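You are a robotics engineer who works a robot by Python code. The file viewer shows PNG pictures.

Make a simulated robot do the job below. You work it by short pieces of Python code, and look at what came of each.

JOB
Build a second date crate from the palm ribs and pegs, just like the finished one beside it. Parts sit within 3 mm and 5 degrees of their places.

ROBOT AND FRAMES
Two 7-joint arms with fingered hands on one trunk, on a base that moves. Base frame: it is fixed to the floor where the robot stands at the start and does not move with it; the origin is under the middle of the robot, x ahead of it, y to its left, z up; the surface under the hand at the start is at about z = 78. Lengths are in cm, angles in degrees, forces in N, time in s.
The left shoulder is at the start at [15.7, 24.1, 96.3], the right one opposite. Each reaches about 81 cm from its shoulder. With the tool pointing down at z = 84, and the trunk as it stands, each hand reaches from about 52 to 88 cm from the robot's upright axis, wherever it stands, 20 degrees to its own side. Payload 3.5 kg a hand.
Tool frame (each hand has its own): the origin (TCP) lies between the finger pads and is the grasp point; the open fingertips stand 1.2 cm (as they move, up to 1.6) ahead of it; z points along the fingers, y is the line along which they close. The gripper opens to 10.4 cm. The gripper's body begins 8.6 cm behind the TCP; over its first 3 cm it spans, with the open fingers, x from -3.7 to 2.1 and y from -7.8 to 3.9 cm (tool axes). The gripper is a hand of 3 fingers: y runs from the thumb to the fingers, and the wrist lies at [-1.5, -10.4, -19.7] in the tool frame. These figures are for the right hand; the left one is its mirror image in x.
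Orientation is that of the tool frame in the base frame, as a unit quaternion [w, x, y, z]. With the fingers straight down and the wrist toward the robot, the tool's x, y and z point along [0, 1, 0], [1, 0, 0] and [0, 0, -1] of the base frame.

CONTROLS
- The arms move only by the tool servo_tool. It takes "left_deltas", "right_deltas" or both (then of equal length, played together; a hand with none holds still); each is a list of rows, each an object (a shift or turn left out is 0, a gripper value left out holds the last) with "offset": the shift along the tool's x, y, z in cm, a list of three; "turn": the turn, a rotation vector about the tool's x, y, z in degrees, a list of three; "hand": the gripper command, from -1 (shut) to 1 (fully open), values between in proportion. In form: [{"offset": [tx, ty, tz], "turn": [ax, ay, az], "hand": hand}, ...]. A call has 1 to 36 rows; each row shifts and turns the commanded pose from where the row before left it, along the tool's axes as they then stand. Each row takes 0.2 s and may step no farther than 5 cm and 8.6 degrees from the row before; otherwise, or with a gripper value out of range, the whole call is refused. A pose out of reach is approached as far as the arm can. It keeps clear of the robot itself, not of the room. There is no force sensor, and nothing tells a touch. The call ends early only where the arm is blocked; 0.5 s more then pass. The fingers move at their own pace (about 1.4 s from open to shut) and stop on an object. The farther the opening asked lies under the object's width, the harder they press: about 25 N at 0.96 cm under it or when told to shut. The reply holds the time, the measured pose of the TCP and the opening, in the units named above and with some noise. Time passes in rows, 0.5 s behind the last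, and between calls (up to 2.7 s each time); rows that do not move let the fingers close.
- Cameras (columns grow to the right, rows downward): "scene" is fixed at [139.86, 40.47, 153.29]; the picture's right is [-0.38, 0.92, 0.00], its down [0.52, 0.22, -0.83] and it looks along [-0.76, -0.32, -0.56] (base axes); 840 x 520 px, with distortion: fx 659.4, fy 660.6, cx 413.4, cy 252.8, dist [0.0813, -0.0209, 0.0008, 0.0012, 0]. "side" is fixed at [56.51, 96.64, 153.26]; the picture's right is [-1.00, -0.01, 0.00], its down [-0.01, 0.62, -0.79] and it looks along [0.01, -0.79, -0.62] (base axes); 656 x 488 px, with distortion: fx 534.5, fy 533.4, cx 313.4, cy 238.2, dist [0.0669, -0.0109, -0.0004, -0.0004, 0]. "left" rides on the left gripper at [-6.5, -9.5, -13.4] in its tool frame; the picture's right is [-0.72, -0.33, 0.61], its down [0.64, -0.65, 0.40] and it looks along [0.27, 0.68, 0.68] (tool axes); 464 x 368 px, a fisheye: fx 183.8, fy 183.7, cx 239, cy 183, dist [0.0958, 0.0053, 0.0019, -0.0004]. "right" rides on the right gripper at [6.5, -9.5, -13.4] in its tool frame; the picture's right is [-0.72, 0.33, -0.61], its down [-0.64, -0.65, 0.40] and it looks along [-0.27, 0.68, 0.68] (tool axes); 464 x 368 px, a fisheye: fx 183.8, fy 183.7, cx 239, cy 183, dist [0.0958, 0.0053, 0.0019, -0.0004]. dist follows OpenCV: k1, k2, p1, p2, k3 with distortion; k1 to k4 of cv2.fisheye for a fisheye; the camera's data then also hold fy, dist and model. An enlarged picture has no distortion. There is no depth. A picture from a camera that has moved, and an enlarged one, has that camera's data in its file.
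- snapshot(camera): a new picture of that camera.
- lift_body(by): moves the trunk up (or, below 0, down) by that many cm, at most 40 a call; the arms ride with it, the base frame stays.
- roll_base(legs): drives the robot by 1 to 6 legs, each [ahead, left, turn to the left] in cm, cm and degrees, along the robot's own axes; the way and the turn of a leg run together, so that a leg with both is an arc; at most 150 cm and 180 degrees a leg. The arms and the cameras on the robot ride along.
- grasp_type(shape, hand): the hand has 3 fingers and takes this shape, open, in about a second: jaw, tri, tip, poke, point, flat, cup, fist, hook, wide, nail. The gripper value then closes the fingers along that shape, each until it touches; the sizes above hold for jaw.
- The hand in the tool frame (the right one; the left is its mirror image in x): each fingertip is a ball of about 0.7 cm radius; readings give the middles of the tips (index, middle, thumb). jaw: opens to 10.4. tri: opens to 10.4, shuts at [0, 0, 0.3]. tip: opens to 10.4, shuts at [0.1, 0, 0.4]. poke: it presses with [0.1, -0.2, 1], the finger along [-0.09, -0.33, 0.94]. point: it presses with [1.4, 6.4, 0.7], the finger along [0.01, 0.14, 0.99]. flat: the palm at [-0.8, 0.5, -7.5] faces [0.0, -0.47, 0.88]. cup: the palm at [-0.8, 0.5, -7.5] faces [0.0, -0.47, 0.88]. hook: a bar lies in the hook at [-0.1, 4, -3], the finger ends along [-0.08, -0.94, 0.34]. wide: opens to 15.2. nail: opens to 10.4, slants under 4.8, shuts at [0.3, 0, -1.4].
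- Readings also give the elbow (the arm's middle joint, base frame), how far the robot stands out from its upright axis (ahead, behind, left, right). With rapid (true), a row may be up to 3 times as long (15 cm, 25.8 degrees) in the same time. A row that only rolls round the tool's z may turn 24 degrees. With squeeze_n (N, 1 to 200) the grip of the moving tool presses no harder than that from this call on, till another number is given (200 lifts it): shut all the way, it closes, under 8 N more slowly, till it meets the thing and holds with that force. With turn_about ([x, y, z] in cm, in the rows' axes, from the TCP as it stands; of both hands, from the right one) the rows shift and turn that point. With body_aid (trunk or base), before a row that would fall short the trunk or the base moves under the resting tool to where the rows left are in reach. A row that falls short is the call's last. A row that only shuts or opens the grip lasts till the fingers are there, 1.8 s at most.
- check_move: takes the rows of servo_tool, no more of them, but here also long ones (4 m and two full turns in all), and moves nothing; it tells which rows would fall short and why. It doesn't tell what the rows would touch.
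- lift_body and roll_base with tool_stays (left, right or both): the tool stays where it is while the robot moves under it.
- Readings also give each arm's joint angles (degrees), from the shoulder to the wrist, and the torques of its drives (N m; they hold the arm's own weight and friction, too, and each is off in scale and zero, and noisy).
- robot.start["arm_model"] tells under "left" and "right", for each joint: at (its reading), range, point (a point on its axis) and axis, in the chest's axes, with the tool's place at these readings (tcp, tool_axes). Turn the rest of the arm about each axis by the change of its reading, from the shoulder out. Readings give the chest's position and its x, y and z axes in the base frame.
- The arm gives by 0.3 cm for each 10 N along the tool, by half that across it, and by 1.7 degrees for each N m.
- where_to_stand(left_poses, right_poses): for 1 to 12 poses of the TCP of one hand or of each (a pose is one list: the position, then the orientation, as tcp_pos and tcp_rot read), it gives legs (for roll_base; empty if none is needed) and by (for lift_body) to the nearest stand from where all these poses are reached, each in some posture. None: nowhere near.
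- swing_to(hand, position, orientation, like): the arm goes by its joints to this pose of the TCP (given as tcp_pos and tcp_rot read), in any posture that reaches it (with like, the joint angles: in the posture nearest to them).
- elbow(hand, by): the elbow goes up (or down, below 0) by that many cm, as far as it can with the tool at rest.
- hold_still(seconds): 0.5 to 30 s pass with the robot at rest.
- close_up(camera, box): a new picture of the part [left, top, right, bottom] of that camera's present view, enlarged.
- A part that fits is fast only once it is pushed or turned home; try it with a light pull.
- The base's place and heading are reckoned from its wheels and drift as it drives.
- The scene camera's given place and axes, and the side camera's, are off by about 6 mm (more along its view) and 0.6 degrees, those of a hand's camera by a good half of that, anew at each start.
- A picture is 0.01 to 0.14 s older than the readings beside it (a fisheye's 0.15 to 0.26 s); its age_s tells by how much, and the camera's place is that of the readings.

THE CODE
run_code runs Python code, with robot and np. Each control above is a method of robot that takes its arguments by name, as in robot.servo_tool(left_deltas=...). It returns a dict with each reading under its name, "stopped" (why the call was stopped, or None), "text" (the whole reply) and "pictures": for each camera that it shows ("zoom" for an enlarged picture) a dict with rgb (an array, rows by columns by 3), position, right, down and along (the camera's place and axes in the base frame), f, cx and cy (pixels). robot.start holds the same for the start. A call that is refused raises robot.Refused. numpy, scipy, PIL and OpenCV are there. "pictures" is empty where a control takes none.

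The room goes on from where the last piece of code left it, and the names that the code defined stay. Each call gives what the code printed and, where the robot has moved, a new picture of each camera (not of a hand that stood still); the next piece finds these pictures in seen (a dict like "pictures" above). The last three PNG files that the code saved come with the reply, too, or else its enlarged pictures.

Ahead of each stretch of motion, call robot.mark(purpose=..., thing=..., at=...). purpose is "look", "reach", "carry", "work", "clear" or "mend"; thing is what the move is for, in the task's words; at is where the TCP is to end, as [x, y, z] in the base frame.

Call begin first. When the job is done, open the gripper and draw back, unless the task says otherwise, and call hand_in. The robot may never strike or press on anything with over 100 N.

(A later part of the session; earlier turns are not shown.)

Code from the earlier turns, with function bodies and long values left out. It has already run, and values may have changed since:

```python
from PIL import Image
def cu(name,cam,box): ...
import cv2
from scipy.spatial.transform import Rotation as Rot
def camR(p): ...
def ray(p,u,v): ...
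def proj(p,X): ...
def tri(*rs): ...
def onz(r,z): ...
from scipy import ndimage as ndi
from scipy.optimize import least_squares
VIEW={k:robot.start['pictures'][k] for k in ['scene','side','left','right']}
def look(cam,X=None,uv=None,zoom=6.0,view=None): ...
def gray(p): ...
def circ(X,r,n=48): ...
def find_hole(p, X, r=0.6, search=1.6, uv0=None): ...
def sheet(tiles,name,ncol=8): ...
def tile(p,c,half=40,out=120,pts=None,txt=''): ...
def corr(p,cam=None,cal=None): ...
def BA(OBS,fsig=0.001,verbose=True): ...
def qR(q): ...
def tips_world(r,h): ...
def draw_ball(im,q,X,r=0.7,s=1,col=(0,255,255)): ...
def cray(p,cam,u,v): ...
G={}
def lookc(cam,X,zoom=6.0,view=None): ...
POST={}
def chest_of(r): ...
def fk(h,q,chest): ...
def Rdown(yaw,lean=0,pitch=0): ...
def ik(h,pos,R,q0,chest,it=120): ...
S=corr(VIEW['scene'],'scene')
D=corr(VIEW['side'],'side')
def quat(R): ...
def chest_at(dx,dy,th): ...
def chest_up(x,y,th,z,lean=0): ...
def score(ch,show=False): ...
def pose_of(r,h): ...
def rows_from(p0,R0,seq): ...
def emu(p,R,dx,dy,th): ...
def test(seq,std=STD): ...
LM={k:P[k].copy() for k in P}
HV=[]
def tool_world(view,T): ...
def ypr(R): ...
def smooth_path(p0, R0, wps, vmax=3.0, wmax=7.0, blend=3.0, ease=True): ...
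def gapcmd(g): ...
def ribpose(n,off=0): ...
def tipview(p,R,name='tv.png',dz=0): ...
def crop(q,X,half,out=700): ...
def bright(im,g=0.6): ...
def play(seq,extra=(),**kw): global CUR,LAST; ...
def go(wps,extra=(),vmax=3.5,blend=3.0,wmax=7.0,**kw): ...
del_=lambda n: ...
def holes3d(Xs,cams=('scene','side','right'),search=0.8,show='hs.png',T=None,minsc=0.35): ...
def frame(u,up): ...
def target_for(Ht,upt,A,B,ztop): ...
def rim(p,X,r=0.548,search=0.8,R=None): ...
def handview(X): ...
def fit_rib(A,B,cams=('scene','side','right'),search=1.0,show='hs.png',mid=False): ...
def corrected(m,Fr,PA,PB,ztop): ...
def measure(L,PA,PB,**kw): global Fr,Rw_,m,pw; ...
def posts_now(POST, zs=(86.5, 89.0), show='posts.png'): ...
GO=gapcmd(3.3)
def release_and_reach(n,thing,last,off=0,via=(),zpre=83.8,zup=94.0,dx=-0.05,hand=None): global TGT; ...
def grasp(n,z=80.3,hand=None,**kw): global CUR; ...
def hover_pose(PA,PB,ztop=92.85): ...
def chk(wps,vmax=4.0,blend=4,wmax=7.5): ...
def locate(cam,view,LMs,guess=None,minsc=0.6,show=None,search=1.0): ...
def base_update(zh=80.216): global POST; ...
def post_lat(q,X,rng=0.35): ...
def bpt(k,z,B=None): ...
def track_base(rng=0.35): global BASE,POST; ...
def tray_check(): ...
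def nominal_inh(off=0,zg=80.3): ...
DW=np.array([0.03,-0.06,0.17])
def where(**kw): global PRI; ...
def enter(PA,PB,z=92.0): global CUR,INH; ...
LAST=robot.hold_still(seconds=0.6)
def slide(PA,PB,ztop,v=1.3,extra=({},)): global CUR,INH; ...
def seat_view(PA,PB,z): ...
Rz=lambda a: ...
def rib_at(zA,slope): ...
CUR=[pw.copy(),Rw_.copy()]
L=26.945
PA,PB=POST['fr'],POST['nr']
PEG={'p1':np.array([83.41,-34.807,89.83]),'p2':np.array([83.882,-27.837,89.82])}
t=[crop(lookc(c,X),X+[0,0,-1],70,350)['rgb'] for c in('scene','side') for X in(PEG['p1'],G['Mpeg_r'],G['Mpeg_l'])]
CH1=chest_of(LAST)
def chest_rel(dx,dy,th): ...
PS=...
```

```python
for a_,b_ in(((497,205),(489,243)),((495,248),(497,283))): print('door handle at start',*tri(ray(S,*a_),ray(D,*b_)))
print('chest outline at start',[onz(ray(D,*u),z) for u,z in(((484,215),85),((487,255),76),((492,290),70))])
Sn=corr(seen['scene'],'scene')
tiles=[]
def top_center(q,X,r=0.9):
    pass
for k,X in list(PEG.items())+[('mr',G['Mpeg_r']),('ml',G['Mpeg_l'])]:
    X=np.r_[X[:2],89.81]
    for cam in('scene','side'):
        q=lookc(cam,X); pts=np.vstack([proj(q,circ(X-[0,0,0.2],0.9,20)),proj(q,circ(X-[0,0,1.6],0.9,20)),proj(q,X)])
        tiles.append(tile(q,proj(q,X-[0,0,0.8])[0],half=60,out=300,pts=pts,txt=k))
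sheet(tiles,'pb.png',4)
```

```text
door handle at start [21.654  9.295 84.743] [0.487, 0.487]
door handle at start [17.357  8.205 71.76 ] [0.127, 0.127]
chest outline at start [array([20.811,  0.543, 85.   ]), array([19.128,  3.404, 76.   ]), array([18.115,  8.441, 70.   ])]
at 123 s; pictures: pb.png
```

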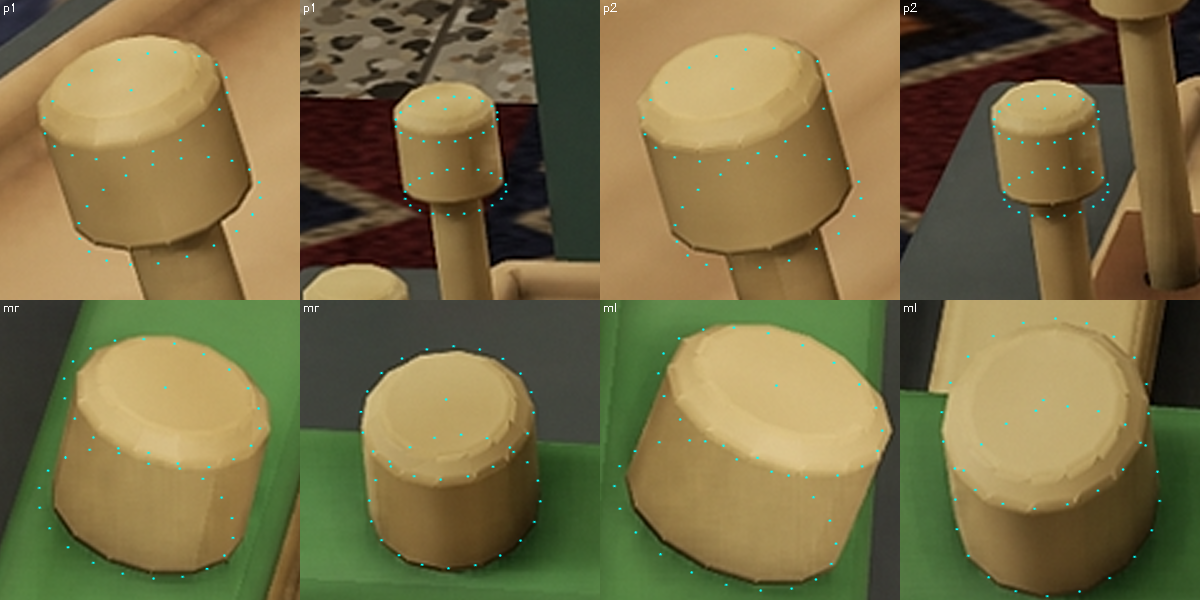

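```python
robot.mark(purpose='clear',thing='second green palm rib',at=[57,6.7,95])
play([],extra=[{'hand':GO}])
go([(np.r_[CUR[0][:2],95.0],Rdown(80))],vmax=3.5)
pr0,Rr0=pose_of(LAST,'right'); print(pr0,CUR[0])
robot.mark(purpose='reach',thing='peg',at=[83.9,-27.8,89.5])
d=Rz(-4.8-2.5)@[5.5,-8,0]
LAST=robot.roll_base(legs=[[float(d[0]),float(d[1]),5.0]]); print(LAST['text'])
```

```text
t 124.0 rows 1 stopped None gap 3.05 tips [[0.66, 2.28, 0.39], [-1.11, 2.41, 0.4], [-0.02, -2.57, 0.32]] q [124.1, 47.3, -86.7, 93.8, 121.9, -70.4, -33.7] tau [8.53, -1.87, 4.72, -0.78, 0.49, 0.69, 0.08]
t 125.6 rows 5 stopped None gap 3.02 tips [[0.66, 2.28, 0.39], [-1.11, 2.41, 0.4], [-0.02, -2.57, 0.32]] q [133.9, 45.7, -85.3, 92.1, 121.7, -75.1, -24.9] tau [7.76, -2.54, 4.57, -1.63, 0.42, 0.81, 0.04]
[56.87  6.81 94.77] [56.931  6.921 95.   ]
time_s: 126.9
left_tcp_pos: [45.44, 57.72, 106.0]
left_tcp_rot: [0.0, 0.739, 0.673, 0.0]
left_finger_gap: 10.35
left_shape: jaw
left_fingertips: [[-0.61, 5.8, 0.28], [1.07, 5.96, 0.37], [-0.03, -5.91, 0.21]]
left_joint angles: [143.7, 73.2, -64.9, 95.1, 99.2, -106.7, 12.3]
left_joint torques: [6.95, -4.8, 3.98, -0.3, -0.01, 0.48, 0.01]
left_elbow: [19.25, 64.72, 102.99]
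right_tcp_pos: [63.23, 3.86, 94.8]
right_tcp_rot: [0.0, 0.042, 0.999, 0.001]
right_finger_gap: 3.02
right_shape: jaw
right_fingertips: [[0.66, 2.28, 0.39], [-1.11, 2.41, 0.4], [-0.02, -2.57, 0.32]]
right_joint angles: [133.9, 45.6, -85.3, 91.9, 121.8, -75.2, -25.0]
right_joint torques: [8.09, -1.53, 4.63, -1.27, 0.42, 0.79, 0.09]
right_elbow: [48.11, -27.67, 104.59]
trunk travel left (down, up): [-6.4, 69.0]
robot x, y, heading: [4.0, 8.81, 9.9]
stands out: [62.2, 24.0, 58.5, 50.4]
chest position: [17.8, 11.12, 96.98]
chest axes: [[0.9084, 0.1586, -0.3869], [-0.1719, 0.9851, 0.0002], [0.3812, 0.0663, 0.9221]]
at 127 s; pictures: scene, right, left, side
```

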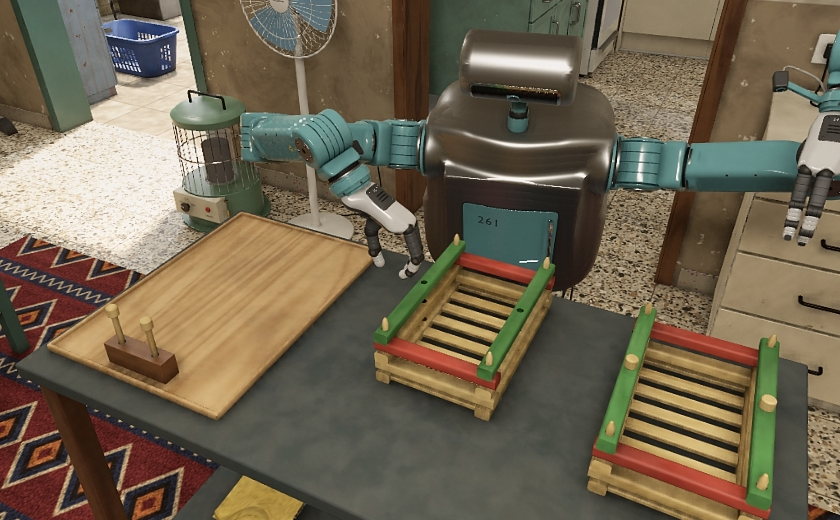

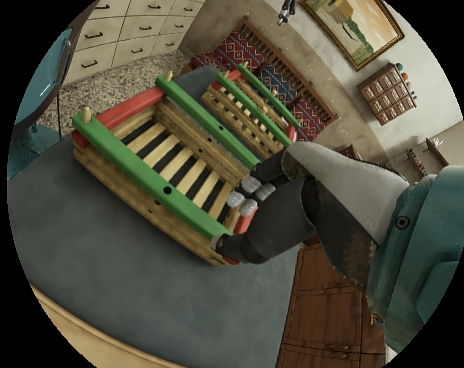

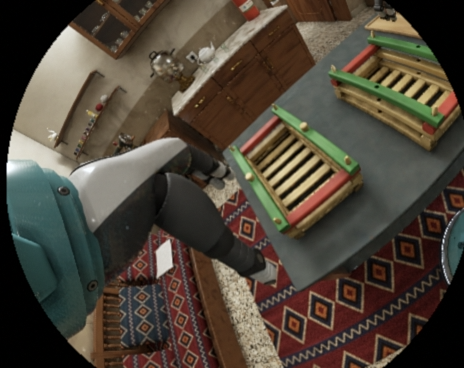

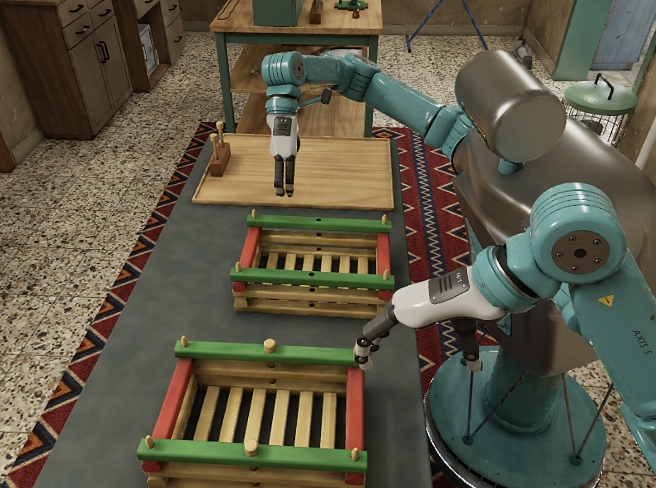

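```python
H=holes3d([bpt('hole_r',88.2),bpt('hole_l',88.2)],cams=('scene','side'),show=None)
LM={'hole_r':H[0],'hole_l':H[1]}
PSD=np.array([.4,.4,.1,.07,.07,.25])
pw,Rw_=where(search=1.5); tipview(pw,Rw_)
def peg_edges(q,top,ax,s_rng,head=True):
    # model edge points and outward normals (3D), for the shank's sides and the head's outline
    v=top-ax*3-q['position']; v-=ax*(v@ax); v/=np.linalg.norm(v); n=np.cross(ax,v)
    E=[];N=[];K=[]
    for sg in(-1,1):
        for s in np.arange(s_rng[0],s_rng[1],0.2): E.append(top-ax*s+sg*n*RS); N.append(sg*n); K.append(0)
        if head:
            for s in np.arange(0.35,1.31,0.12): E.append(top-ax*s+sg*n*RH); N.append(sg*n); K.append(1)
    if head:
        for a in np.radians(np.arange(-60,61,8)):
            w=-v*np.cos(a)+n*np.sin(a); E.append(top-ax*HH+w*RH); N.append(w); K.append(2)
    return np.array(E),np.array(N),np.array(K)
RS,RH,HH=0.48,0.88,1.5
def fit_peg(top,ax=(0,0,1.),s_rng=(2.6,6.4),cams=('scene','side'),head=True,rngs=(10,5,2.5),show='peg.png',views=None):
    top=np.array(top,float); ax=np.array(ax,float); ax/=np.linalg.norm(ax)
    Q=views or [(handview(top-ax*4) if c=='right' else lookc(c,top-ax*4.5)) for c in cams]
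    IM=[ndi.gaussian_filter(q['rgb'].astype(float),(0.8,0.8,0)) for q in Q]
    for rg in rngs:
        ob=[]
        for q,im in zip(Q,IM):
            E,N,K=peg_edges(q,top,ax,s_rng,head); uv=proj(q,E)
            tg=np.where((K==2)[:,None],np.cross(ax,N),ax); t2=proj(q,E+0.01*tg)-uv; nn=np.c_[t2[:,1],-t2[:,0]]; nn/=np.linalg.norm(nn,axis=1)[:,None]
            ts=np.arange(-rg,rg+0.01,0.1); Pp=uv[:,None]+nn[:,None]*ts[None,:,None]
            v=np.stack([ndi.map_coordinates(im[...,c],[Pp[...,1],Pp[...,0]],order=1,mode='nearest') for c in range(3)],-1)
            g=np.linalg.norm(ndi.gaussian_filter1d(v,5,axis=1,order=1),axis=-1); k=g.argmax(1)
            good=(g.max(1)>0.35)&(k>1)&(k<len(ts)-2)
            ob.append((q,Pp[np.arange(len(E)),k],nn,good))
        def un(x): a=np.array([ax[0]+x[3]/57.3,ax[1]+x[4]/57.3,ax[2]]); return top+x[:3],a/np.linalg.norm(a)
        def f(x):
            t,a=un(x); return np.concatenate([(((proj(q,peg_edges(q,t,a,s_rng,head)[0])-pts)*nn).sum(1))[good] for q,pts,nn,good in ob]+[x[:3]/1.0,x[3:]/10])
        o=least_squares(f,np.zeros(5),loss='cauchy',f_scale=max(0.7,rg/5)); top,ax=un(o.x)
    print('peg top',top,'tilt',np.degrees(ax[:2]),'inliers',int((np.abs(o.fun[:-5])<1).sum()),'of',len(o.fun)-5,[int(g.sum()) for *_,g in ob])
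    if show: sheet([tile(q,proj(q,top-ax*5)[0],half=int(0.62*np.linalg.norm(np.diff(proj(q,[top,top-ax*11]),axis=0))),out=600,pts=proj(q,peg_edges(q,top,ax,s_rng,head)[0][::2])) for q in Q],show,3)
    return top,ax
for k in PEG: PEG[k],a_=fit_peg(np.r_[PEG[k][:2],89.88],s_rng=(2.4,6.0))
```

```text
hole [56.907  6.699 88.207] [0.004, 0.004] ['scene', 'side']
hole [58.103 23.604 88.208] [0.005, 0.005] ['scene', 'side']
right 2 holes; cam shift/rot [ 0.324  0.287  0.223 -0.013 -0.081  0.064] sd [0.028 0.018 0.05 ] rms px 0.01
world [63.032  3.967 95.134] [85.062 -0.084 -0.032] | cmd [56.931  6.921 95.   ] [80.  0.  0.] | reading [63.23  3.86 94.8 ] [85.185  0.115 -0.005]
peg top [ 83.425 -34.838  89.916] tilt [-0.036 -0.002] inliers 128 of 140 [70, 70]
peg top [ 83.921 -27.866  89.932] tilt [ 0.038 -0.137] inliers 110 of 140 [70, 70]
at 127 s; pictures: tv.png, peg.png
```

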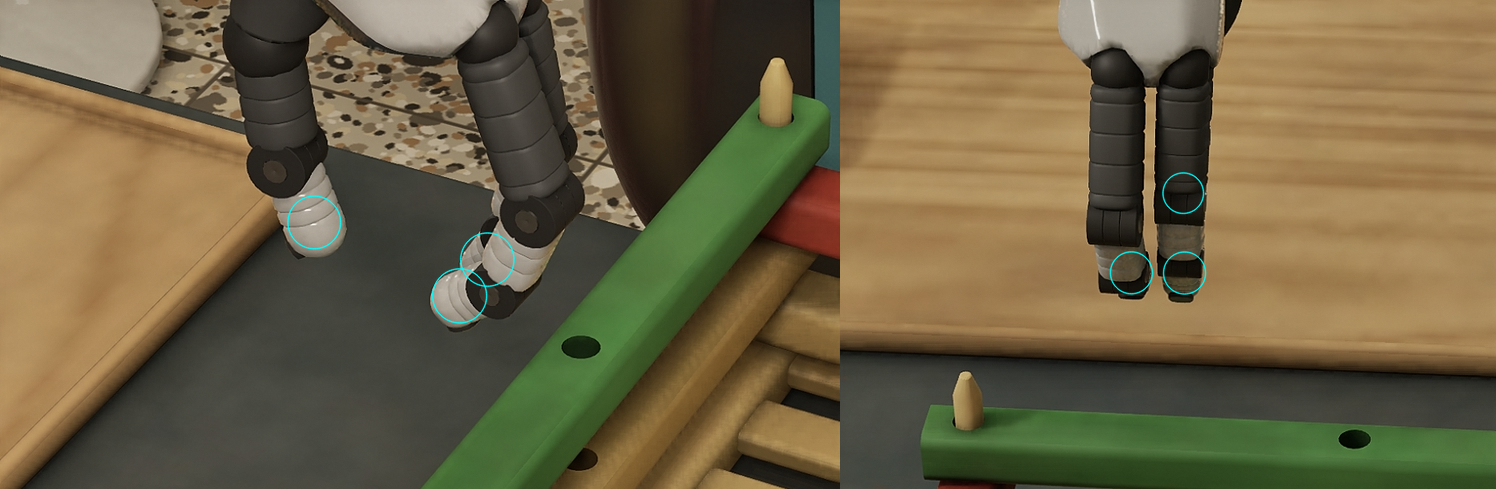

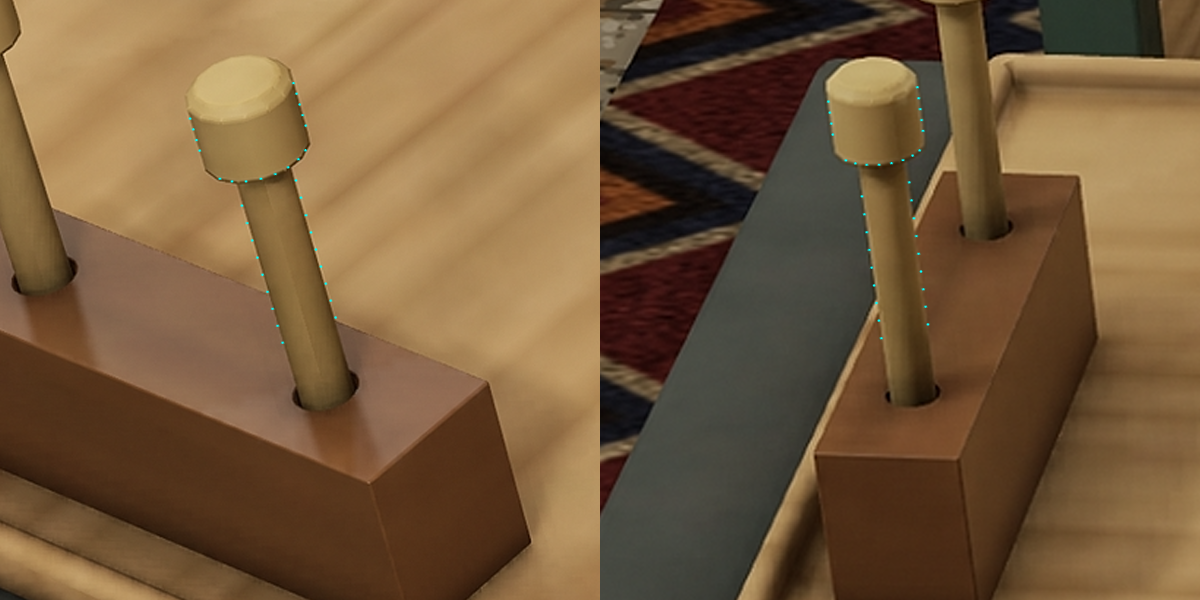

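```python
RS=0.46
DW=DW+[0.03,0.2,0.03]; PSD=np.array([.12,.12,.1,.07,.07,.1])
CUR=[pw-[0,0,0.08],Rw_]
def peg_grip(k,yaw,z): R=Rdown(yaw); return np.r_[(PEG[k]-R@[-0.17,0.05,0])[:2],z],R
p_,R_=peg_grip('p2',-12,92.0)
wps=[(np.r_[p_[:2]+[-2.5,2.5],94.5],R_),(p_,R_)]
if chk(wps+[peg_grip('p2',-12,89.5),peg_grip('p2',-12,94.6)],blend=0.5):
    robot.mark(purpose='reach',thing='peg',at=[83.9,-27.8,89.55])
    go(wps,vmax=4,blend=2.5,extra=[{}])
```

```text
every row is in reach
t 131.4 rows 18 stopped None gap 3.02 tips [[0.66, 2.28, 0.39], [-1.11, 2.41, 0.4], [-0.02, -2.57, 0.32]] q [136.7, 50.9, -101.9, 54.1, 83.1, -70.5, 25.3] tau [9.06, -4.26, 3.63, -0.16, -0.1, 0.81, 0.13]
at 131 s; pictures: scene, right, side
```

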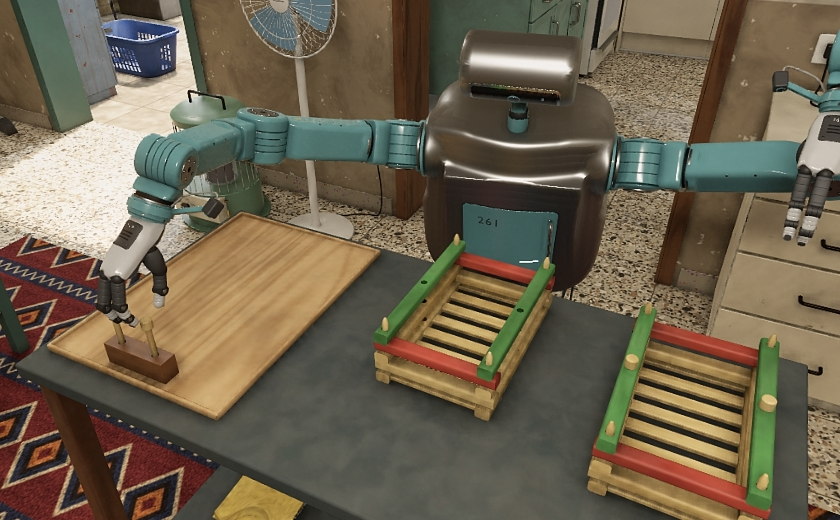

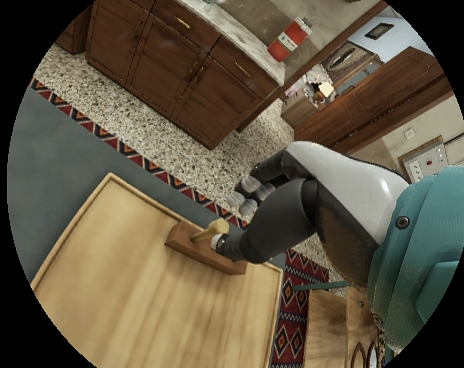

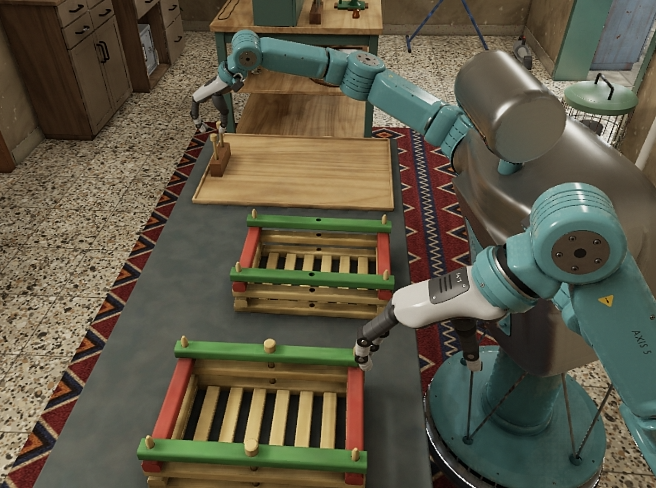

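```python
pw,Rw_=where(); tipview(pw,Rw_,dz=-1)
def hand_on_peg(k):
    q=handview(PEG[k]); X=PEG[k]
    t=tile(q,proj(q,X-[0,0,0.7])[0],half=150,out=700,pts=np.vstack([proj(q,circ(X-[0,0,0.15],RH,24)),proj(q,circ(X-[0,0,HH],RH,24)),proj(q,X)]))
    Image.fromarray(t).save('pb.png')
hand_on_peg('p2')
```

```text
right 0 holes; cam shift/rot [ 0.1   -0.155  0.198 -0.03  -0.08   0.03 ] sd [0.12 0.12 0.1 ] rms px None
world [ 84.121 -27.33   91.874] [-12.001   0.429   0.108] | cmd [ 83.907 -27.689  92.   ] [-12.  -0.   0.] | reading [ 84.05 -27.55  91.68] [-11.857   0.339   0.128]
at 131 s; pictures: tv.png, pb.png
```

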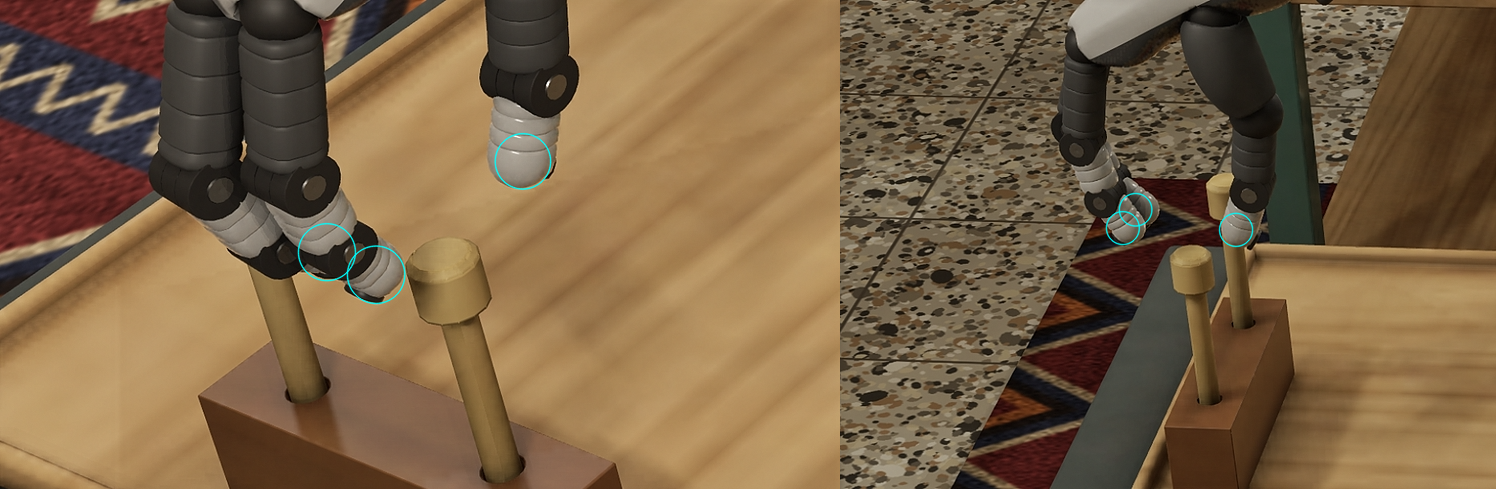

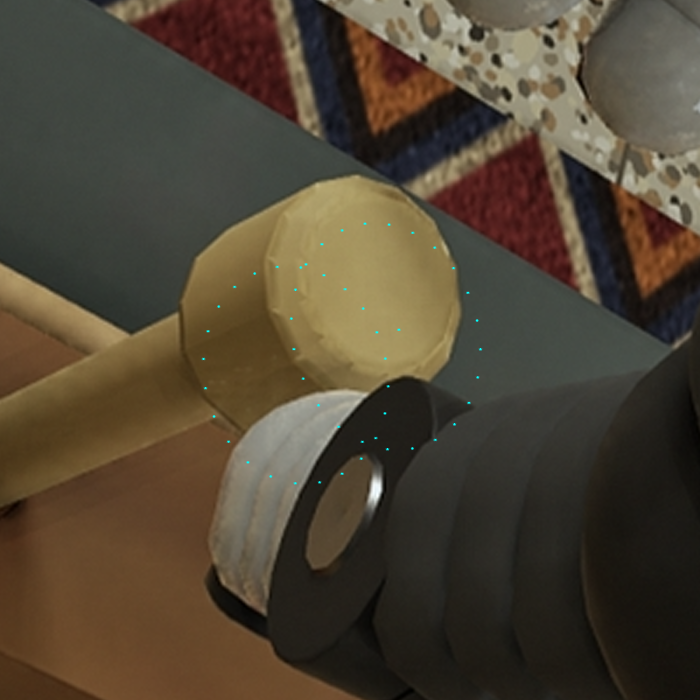

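```python
tp,ax=fit_peg(PEG['p2'],s_rng=(2.4,6.0),show=None)
q=handview(pw+[0,0,-0.5])
v=dict(HV[-1]['view'],rgb=VIEW['right']['rgb']); Rg,tg=HV[-1]['T']
q=corr(robot.close_up(camera='right',box=[185,165,285,265])['pictures']['zoom'],'right'); q['position']=Rg@q['position']+tg
for a in('right','down','along'): q[a]=Rg@q[a]
im=cv2.resize(bright(q['rgb'],0.7),None,fx=2,fy=2,interpolation=cv2.INTER_CUBIC)
for t in pw+np.array(LAST['right_fingertips'])@Rw_.T: draw_ball(im,q,t,s=2)
for u in proj(q,circ(tp-[0,0,0.15],RH,24)): cv2.circle(im,(int(u[0]*2),int(u[1]*2)),2,(255,0,0),-1)
Image.fromarray(im).save('pb.png')
tw=pw+np.array(LAST['right_fingertips'])@Rw_.T
fa=crop(lookc('scene',pw),pw,200); fb=crop(lookc('side',pw),pw,110)
ia,ib=bright(fa['rgb'],0.8),bright(fb['rgb'],0.8)
for t in tw: draw_ball(ia,fa,t); draw_ball(ib,fb,t)
Image.fromarray(np.hstack([ia,ib])).save('pa.png')
print(HV[-1]['view']['position'],LAST['right_tcp_pos'],pose_of(LAST,'right')[1].T@(HV[-1]['view']['position']-LAST['right_tcp_pos']))
```

```text
peg top [ 83.914 -27.865  89.928] tilt [-0.306 -0.332] inliers 120 of 140 [70, 70]
[ 76.19 -19.36 105.2 ] [84.05, -27.55, 91.68] [  6.472  -9.421 -13.454]
at 131 s; pictures: pb.png, pa.png
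```

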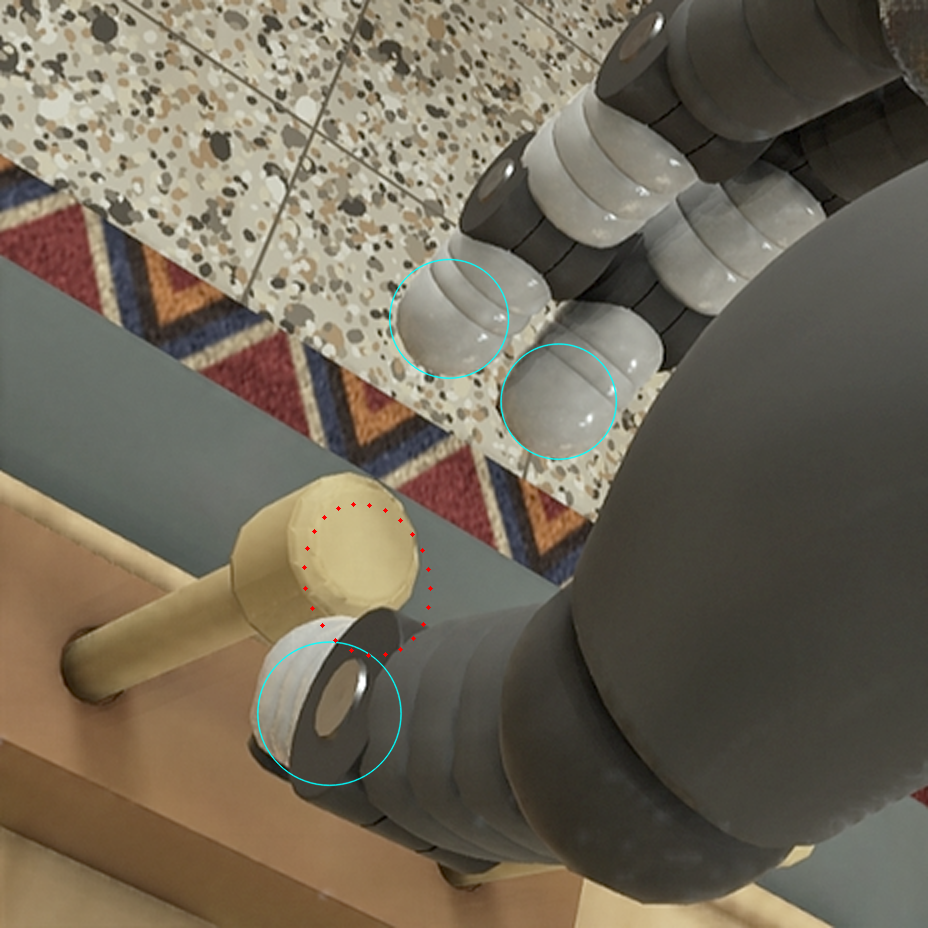

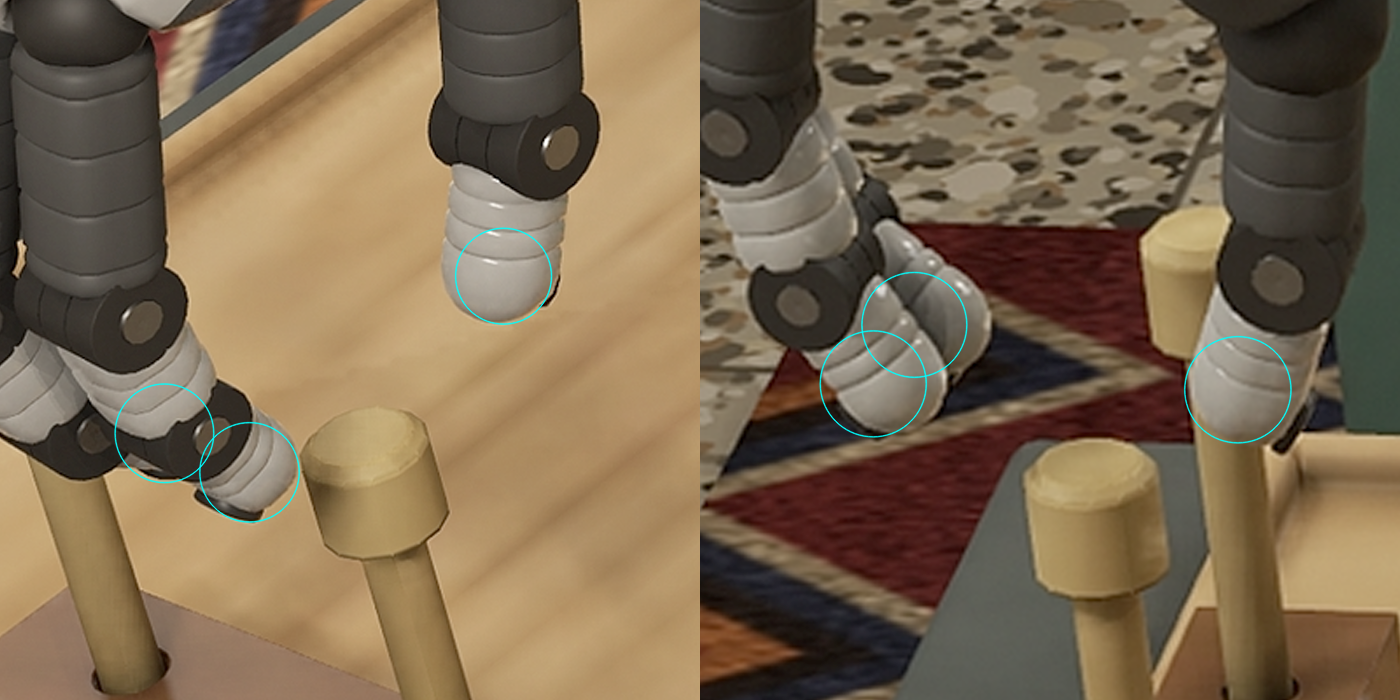

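```python
CUR=[np.array([83.89,-27.6,91.8]),Rw_]
DW=DW+[-0.15,-0.15,-0.03]
p_,R_=peg_grip('p2',-12,89.55)
play([(np.r_[p_[:2],z],R_) for z in(91.2,90.4,89.8,89.55)],extra=[{'hand':-1}],squeeze_n=8)
if 0.7<LAST['right_finger_gap']<2.2:
    robot.mark(purpose='carry',thing='peg',at=[58.1,23.6,89.4])
    play([(np.r_[p_[:2],z],R_) for z in(90.0,90.9,92.1,93.4,94.4,94.9)],extra=[{}])
```

```text
t 133.7 rows 5 stopped None gap 0.75 tips [[0.58, 1.13, 0.47], [-1.14, 1.2, 0.37], [0.04, -1.42, 0.34]] q [134.6, 52.7, -102.1, 57.5, 81.5, -68.3, 27.5] tau [8.53, -4.54, 3.96, -0.57, -0.05, 0.87, 0.09]
t 135.2 rows 7 stopped None gap 0.98 tips [[0.56, 1.0, 0.36], [-1.14, 1.2, 0.37], [-0.03, -1.29, 0.31]] q [138.3, 48.2, -99.1, 49.0, 82.4, -74.2, 22.0] tau [8.88, -5.28, 3.34, -0.34, -0.01, 0.79, 0.08]
at 135 s; pictures: scene, right, side
```

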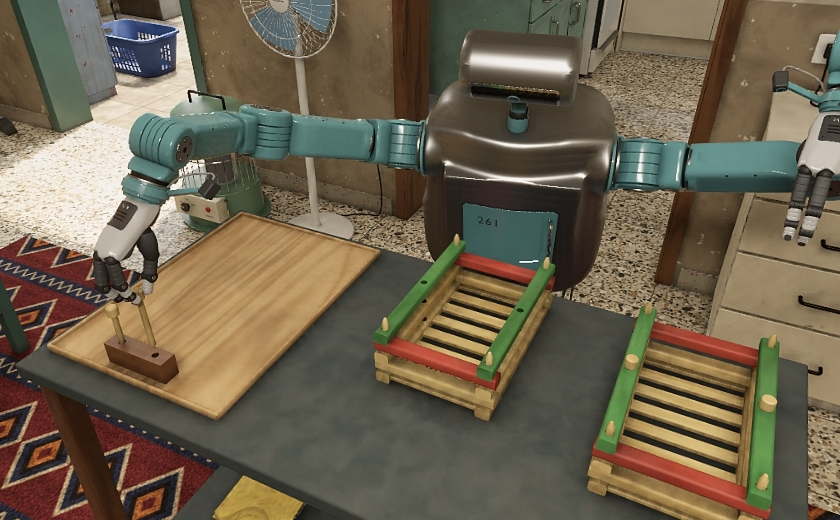

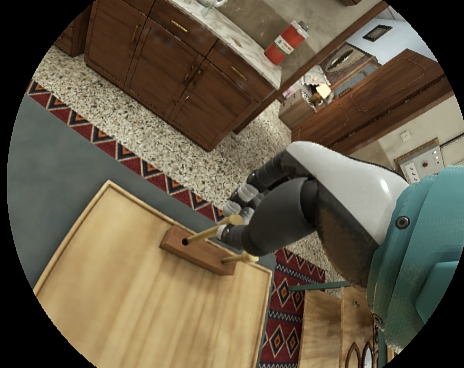

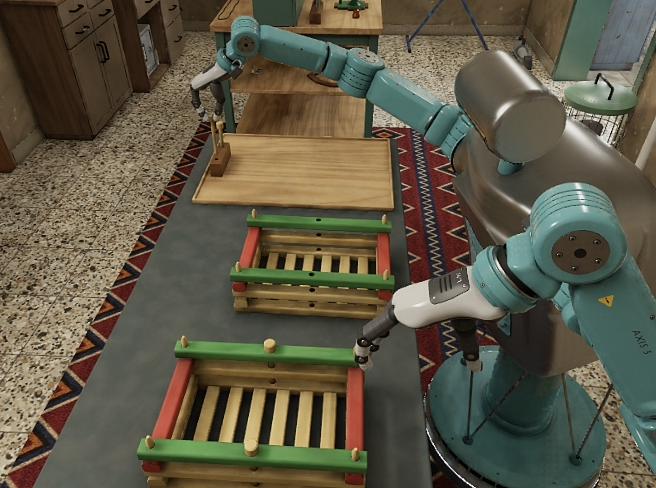

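```python
tp,ax=fit_peg(PEG['p2']+[0,0,5.3],s_rng=(3.5,9.5),head=False,rngs=(25,12,5,2.5))
```

```text
peg top [ 83.833 -28.064  95.232] tilt [ 0.087 -1.137] inliers 115 of 120 [60, 60]
at 135 s; pictures: peg.png
```

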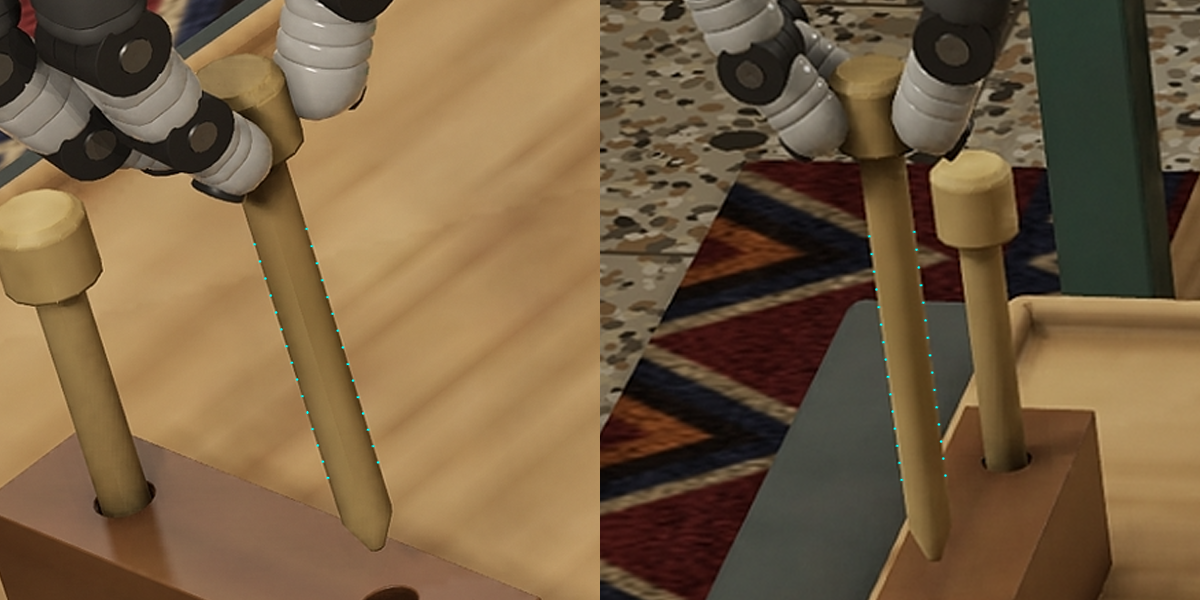

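```python
LP=11.1
def peg_inh(): 
    global PIN
    PIN=(CUR[1].T@(tp-CUR[0]),CUR[1].T@ax)
def peg_pose(hole,ztip,R0):
    a=R0@PIN[1]; v=np.cross(a,[0,0,1.]); R=Rot.from_rotvec(v).as_matrix()@R0
    return np.r_[hole[:2],ztip+LP]-R@PIN[0],R
peg_inh(); print(PIN)
HOLE=LM['hole_l']
pt,Rt=peg_pose(HOLE,89.4,Rdown(55)); print(pt,ypr(Rt))
wps=[(np.array([77,-19,100.5]),Rdown(0)),(np.array([68,-3,102.3]),Rdown(25)),(pt+[0.7,-1.5,1.6],Rt),(pt,Rt)]
if chk(wps,vmax=3.6,wmax=7) and chk(wps+[(pt-[0,0,11],Rt)],blend=0.5): go(wps,vmax=3.6,blend=3.0,wmax=7,extra=[{}])
```

```text
(array([-0.381,  0.005, -0.332]), array([-0.019,  0.006, -1.   ]))
[ 57.794  23.817 100.161] [55.    -0.365 -1.081]
every row is in reach
every row is in reach
t 139.6 rows 20 stopped None gap 0.92 tips [[0.53, 0.79, 0.39], [-1.14, 1.2, 0.37], [-0.03, -1.29, 0.31]] q [144.9, 13.9, -86.3, 87.5, 99.9, -71.1, 33.9] tau [7.73, 2.1, 4.1, -2.96, -0.17, 0.83, 0.11]
at 140 s; pictures: scene, right, side
```

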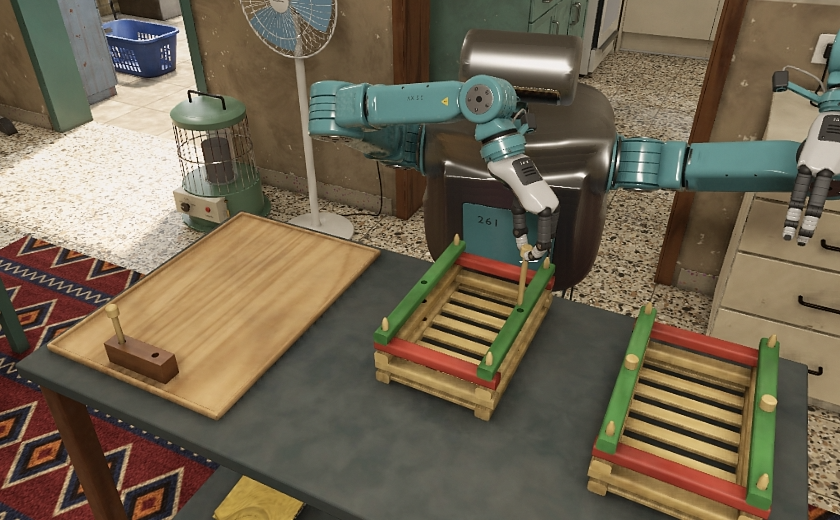

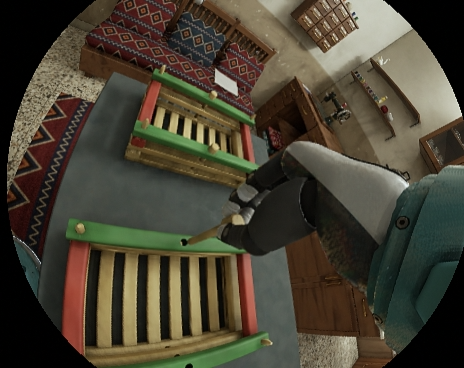

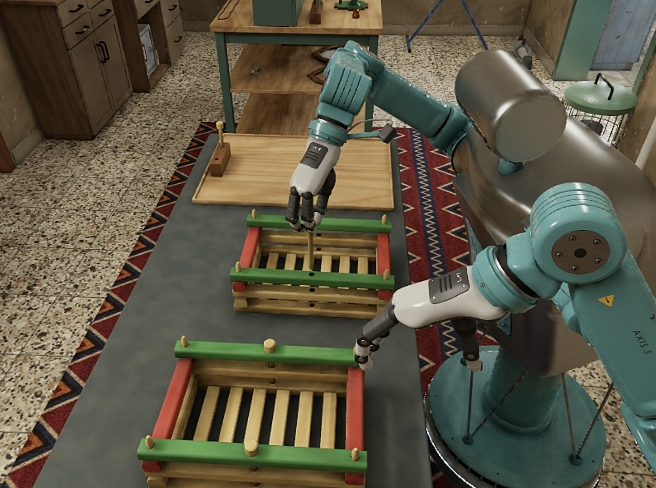

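```python
def meas_peg(s_rng=(3.5,9.6),rngs=(30,14,6,2.5)):
    global tp,ax
    tp,ax=fit_peg(CUR[0]+CUR[1]@PIN[0],CUR[1]@PIN[1],s_rng=s_rng,head=False,rngs=rngs)
    print('tip',tp-ax*LP,'err',tp-ax*LP-HOLE)
meas_peg()
```

```text
peg top [ 58.261  23.713 100.497] tilt [-0.13   1.641] inliers 114 of 124 [62, 62]
tip [58.286 23.396 89.401] err [ 0.183 -0.209  1.193]
at 140 s; pictures: peg.png
```

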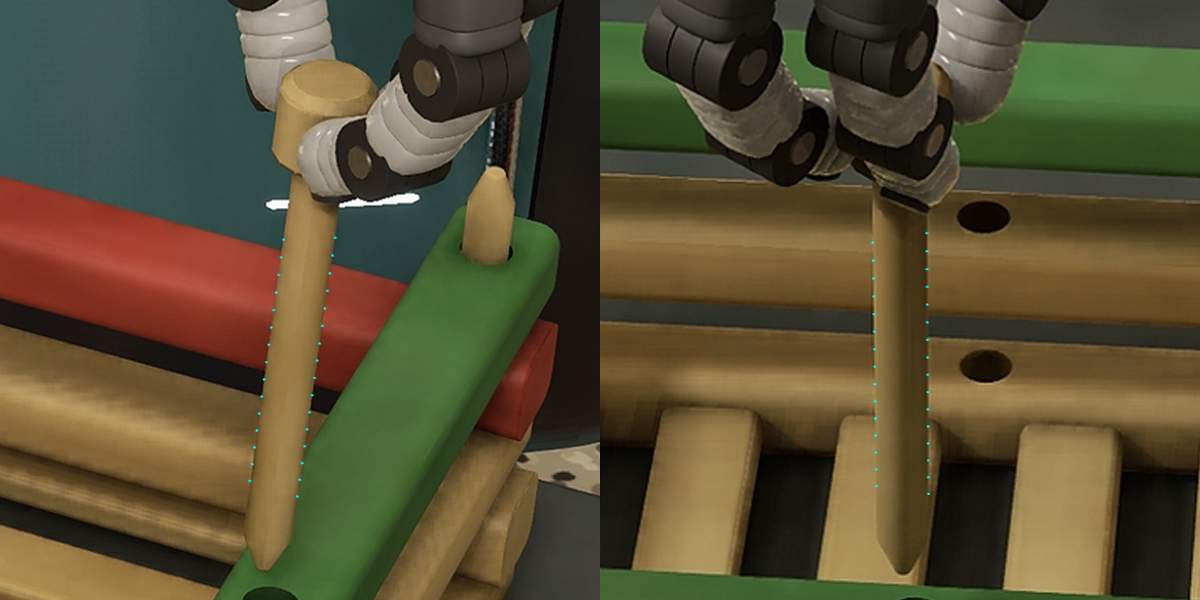

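```python
peg_inh()
def peg_down(zs,**kw): play([peg_pose(HOLE,z,CUR[1]) for z in zs],extra=[{}],**kw)
peg_down([89.1,88.6,88.1,87.5,86.5,85.3,84.3,83.5,82.4,81.2,80.3,79.6,79.1,78.8])
```

```text
t 142.9 rows 15 stopped None gap 0.93 tips [[0.53, 0.79, 0.39], [-1.14, 1.2, 0.37], [0.09, -1.37, 0.35]] q [137.6, 18.0, -94.3, 102.2, 87.1, -59.7, 45.5] tau [7.78, 0.02, 4.19, -2.78, -0.02, 0.47, 0.01]
at 143 s; pictures: scene, right, side
```

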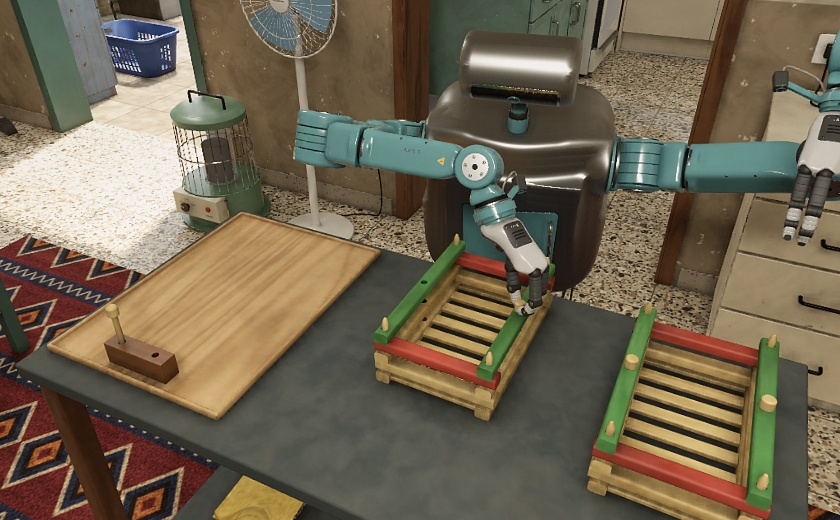

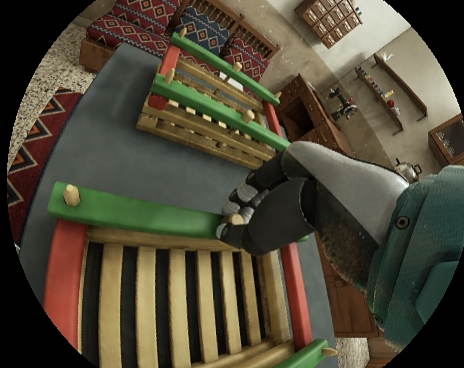

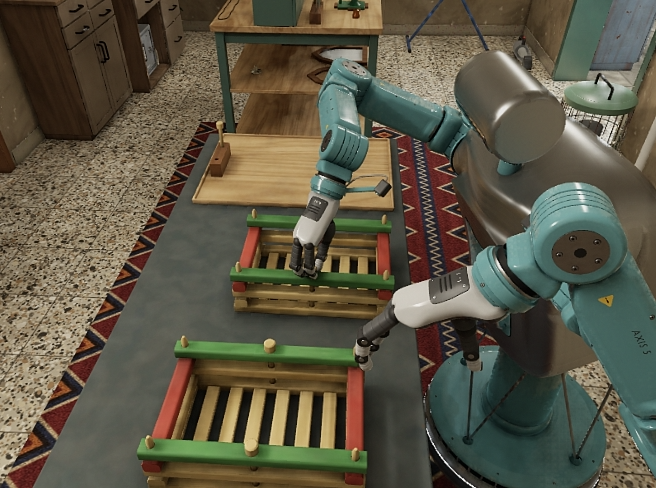

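```python
track_base()
def peg_view(X): Image.fromarray(np.hstack([bright(crop(lookc(c,np.r_[X[:2],86]),np.r_[X[:2],86.5],210,650)['rgb'],0.8) for c in('scene','side')])).save('pa.png')
peg_view(HOLE)
```

```text
base [57.481 15.156 -4.26 ] moved [ 0.    -0.002  0.006] [('nr', 'scene', np.float64(5.8), np.float64(-0.01)), ('nr', 'side', np.float64(3.2), np.float64(0.0)), ('nl', 'scene', np.float64(0.8), np.float64(-0.34)), ('nl', 'side', np.float64(3.0), np.float64(-0.01)), ('fr', 'scene', np.float64(6.2), np.float64(0.01)), ('fr', 'side', np.float64(3.5), np.float64(0.01)), ('fl', 'scene', np.float64(7.6), np.float64(0.0)), ('fl', 'side', np.float64(4.8), np.float64(-0.01))]
at 143 s; pictures: pa.png
```

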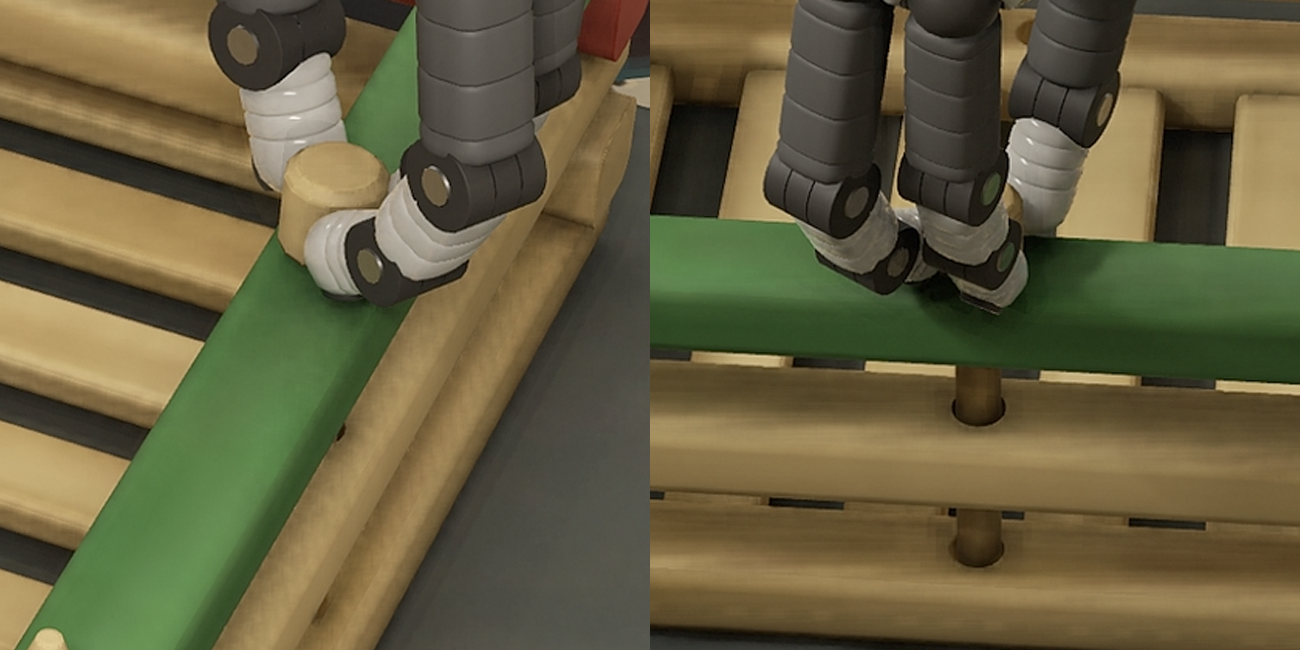

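```python
robot.mark(purpose='clear',thing='peg',at=[57.9,23.7,94])
play([],extra=[{'hand':gapcmd(3.2)}])
def head_z(X,cams=('scene',),show='pb.png',z0=89.75):
    out=[];tl=[]
    for c in cams:
        q=lookc(c,np.r_[X[:2],89]); tl.append(tile(q,proj(q,np.r_[X[:2],89])[0],half=70,out=500,pts=np.vstack([proj(q,circ(np.r_[X[:2],89.71-0.15],RH,24)),proj(q,circ(np.r_[X[:2],88.21],RH,24))])))
    return tl
Mr=np.array([64.43,41.13,0]); 
sheet(head_z(HOLE)+head_z(G['Mpeg_r']),'pb.png',2)
```

```text
t 144.2 rows 1 stopped None gap 3.17 tips [[0.51, 2.27, 0.39], [-1.11, 2.3, 0.4], [0.02, -2.43, 0.31]] q [137.6, 18.0, -94.3, 102.2, 87.0, -59.6, 45.6] tau [8.41, 1.4, 4.63, -2.61, -0.19, 0.74, 0.1]
at 144 s; pictures: scene, right, side, pb.png
```

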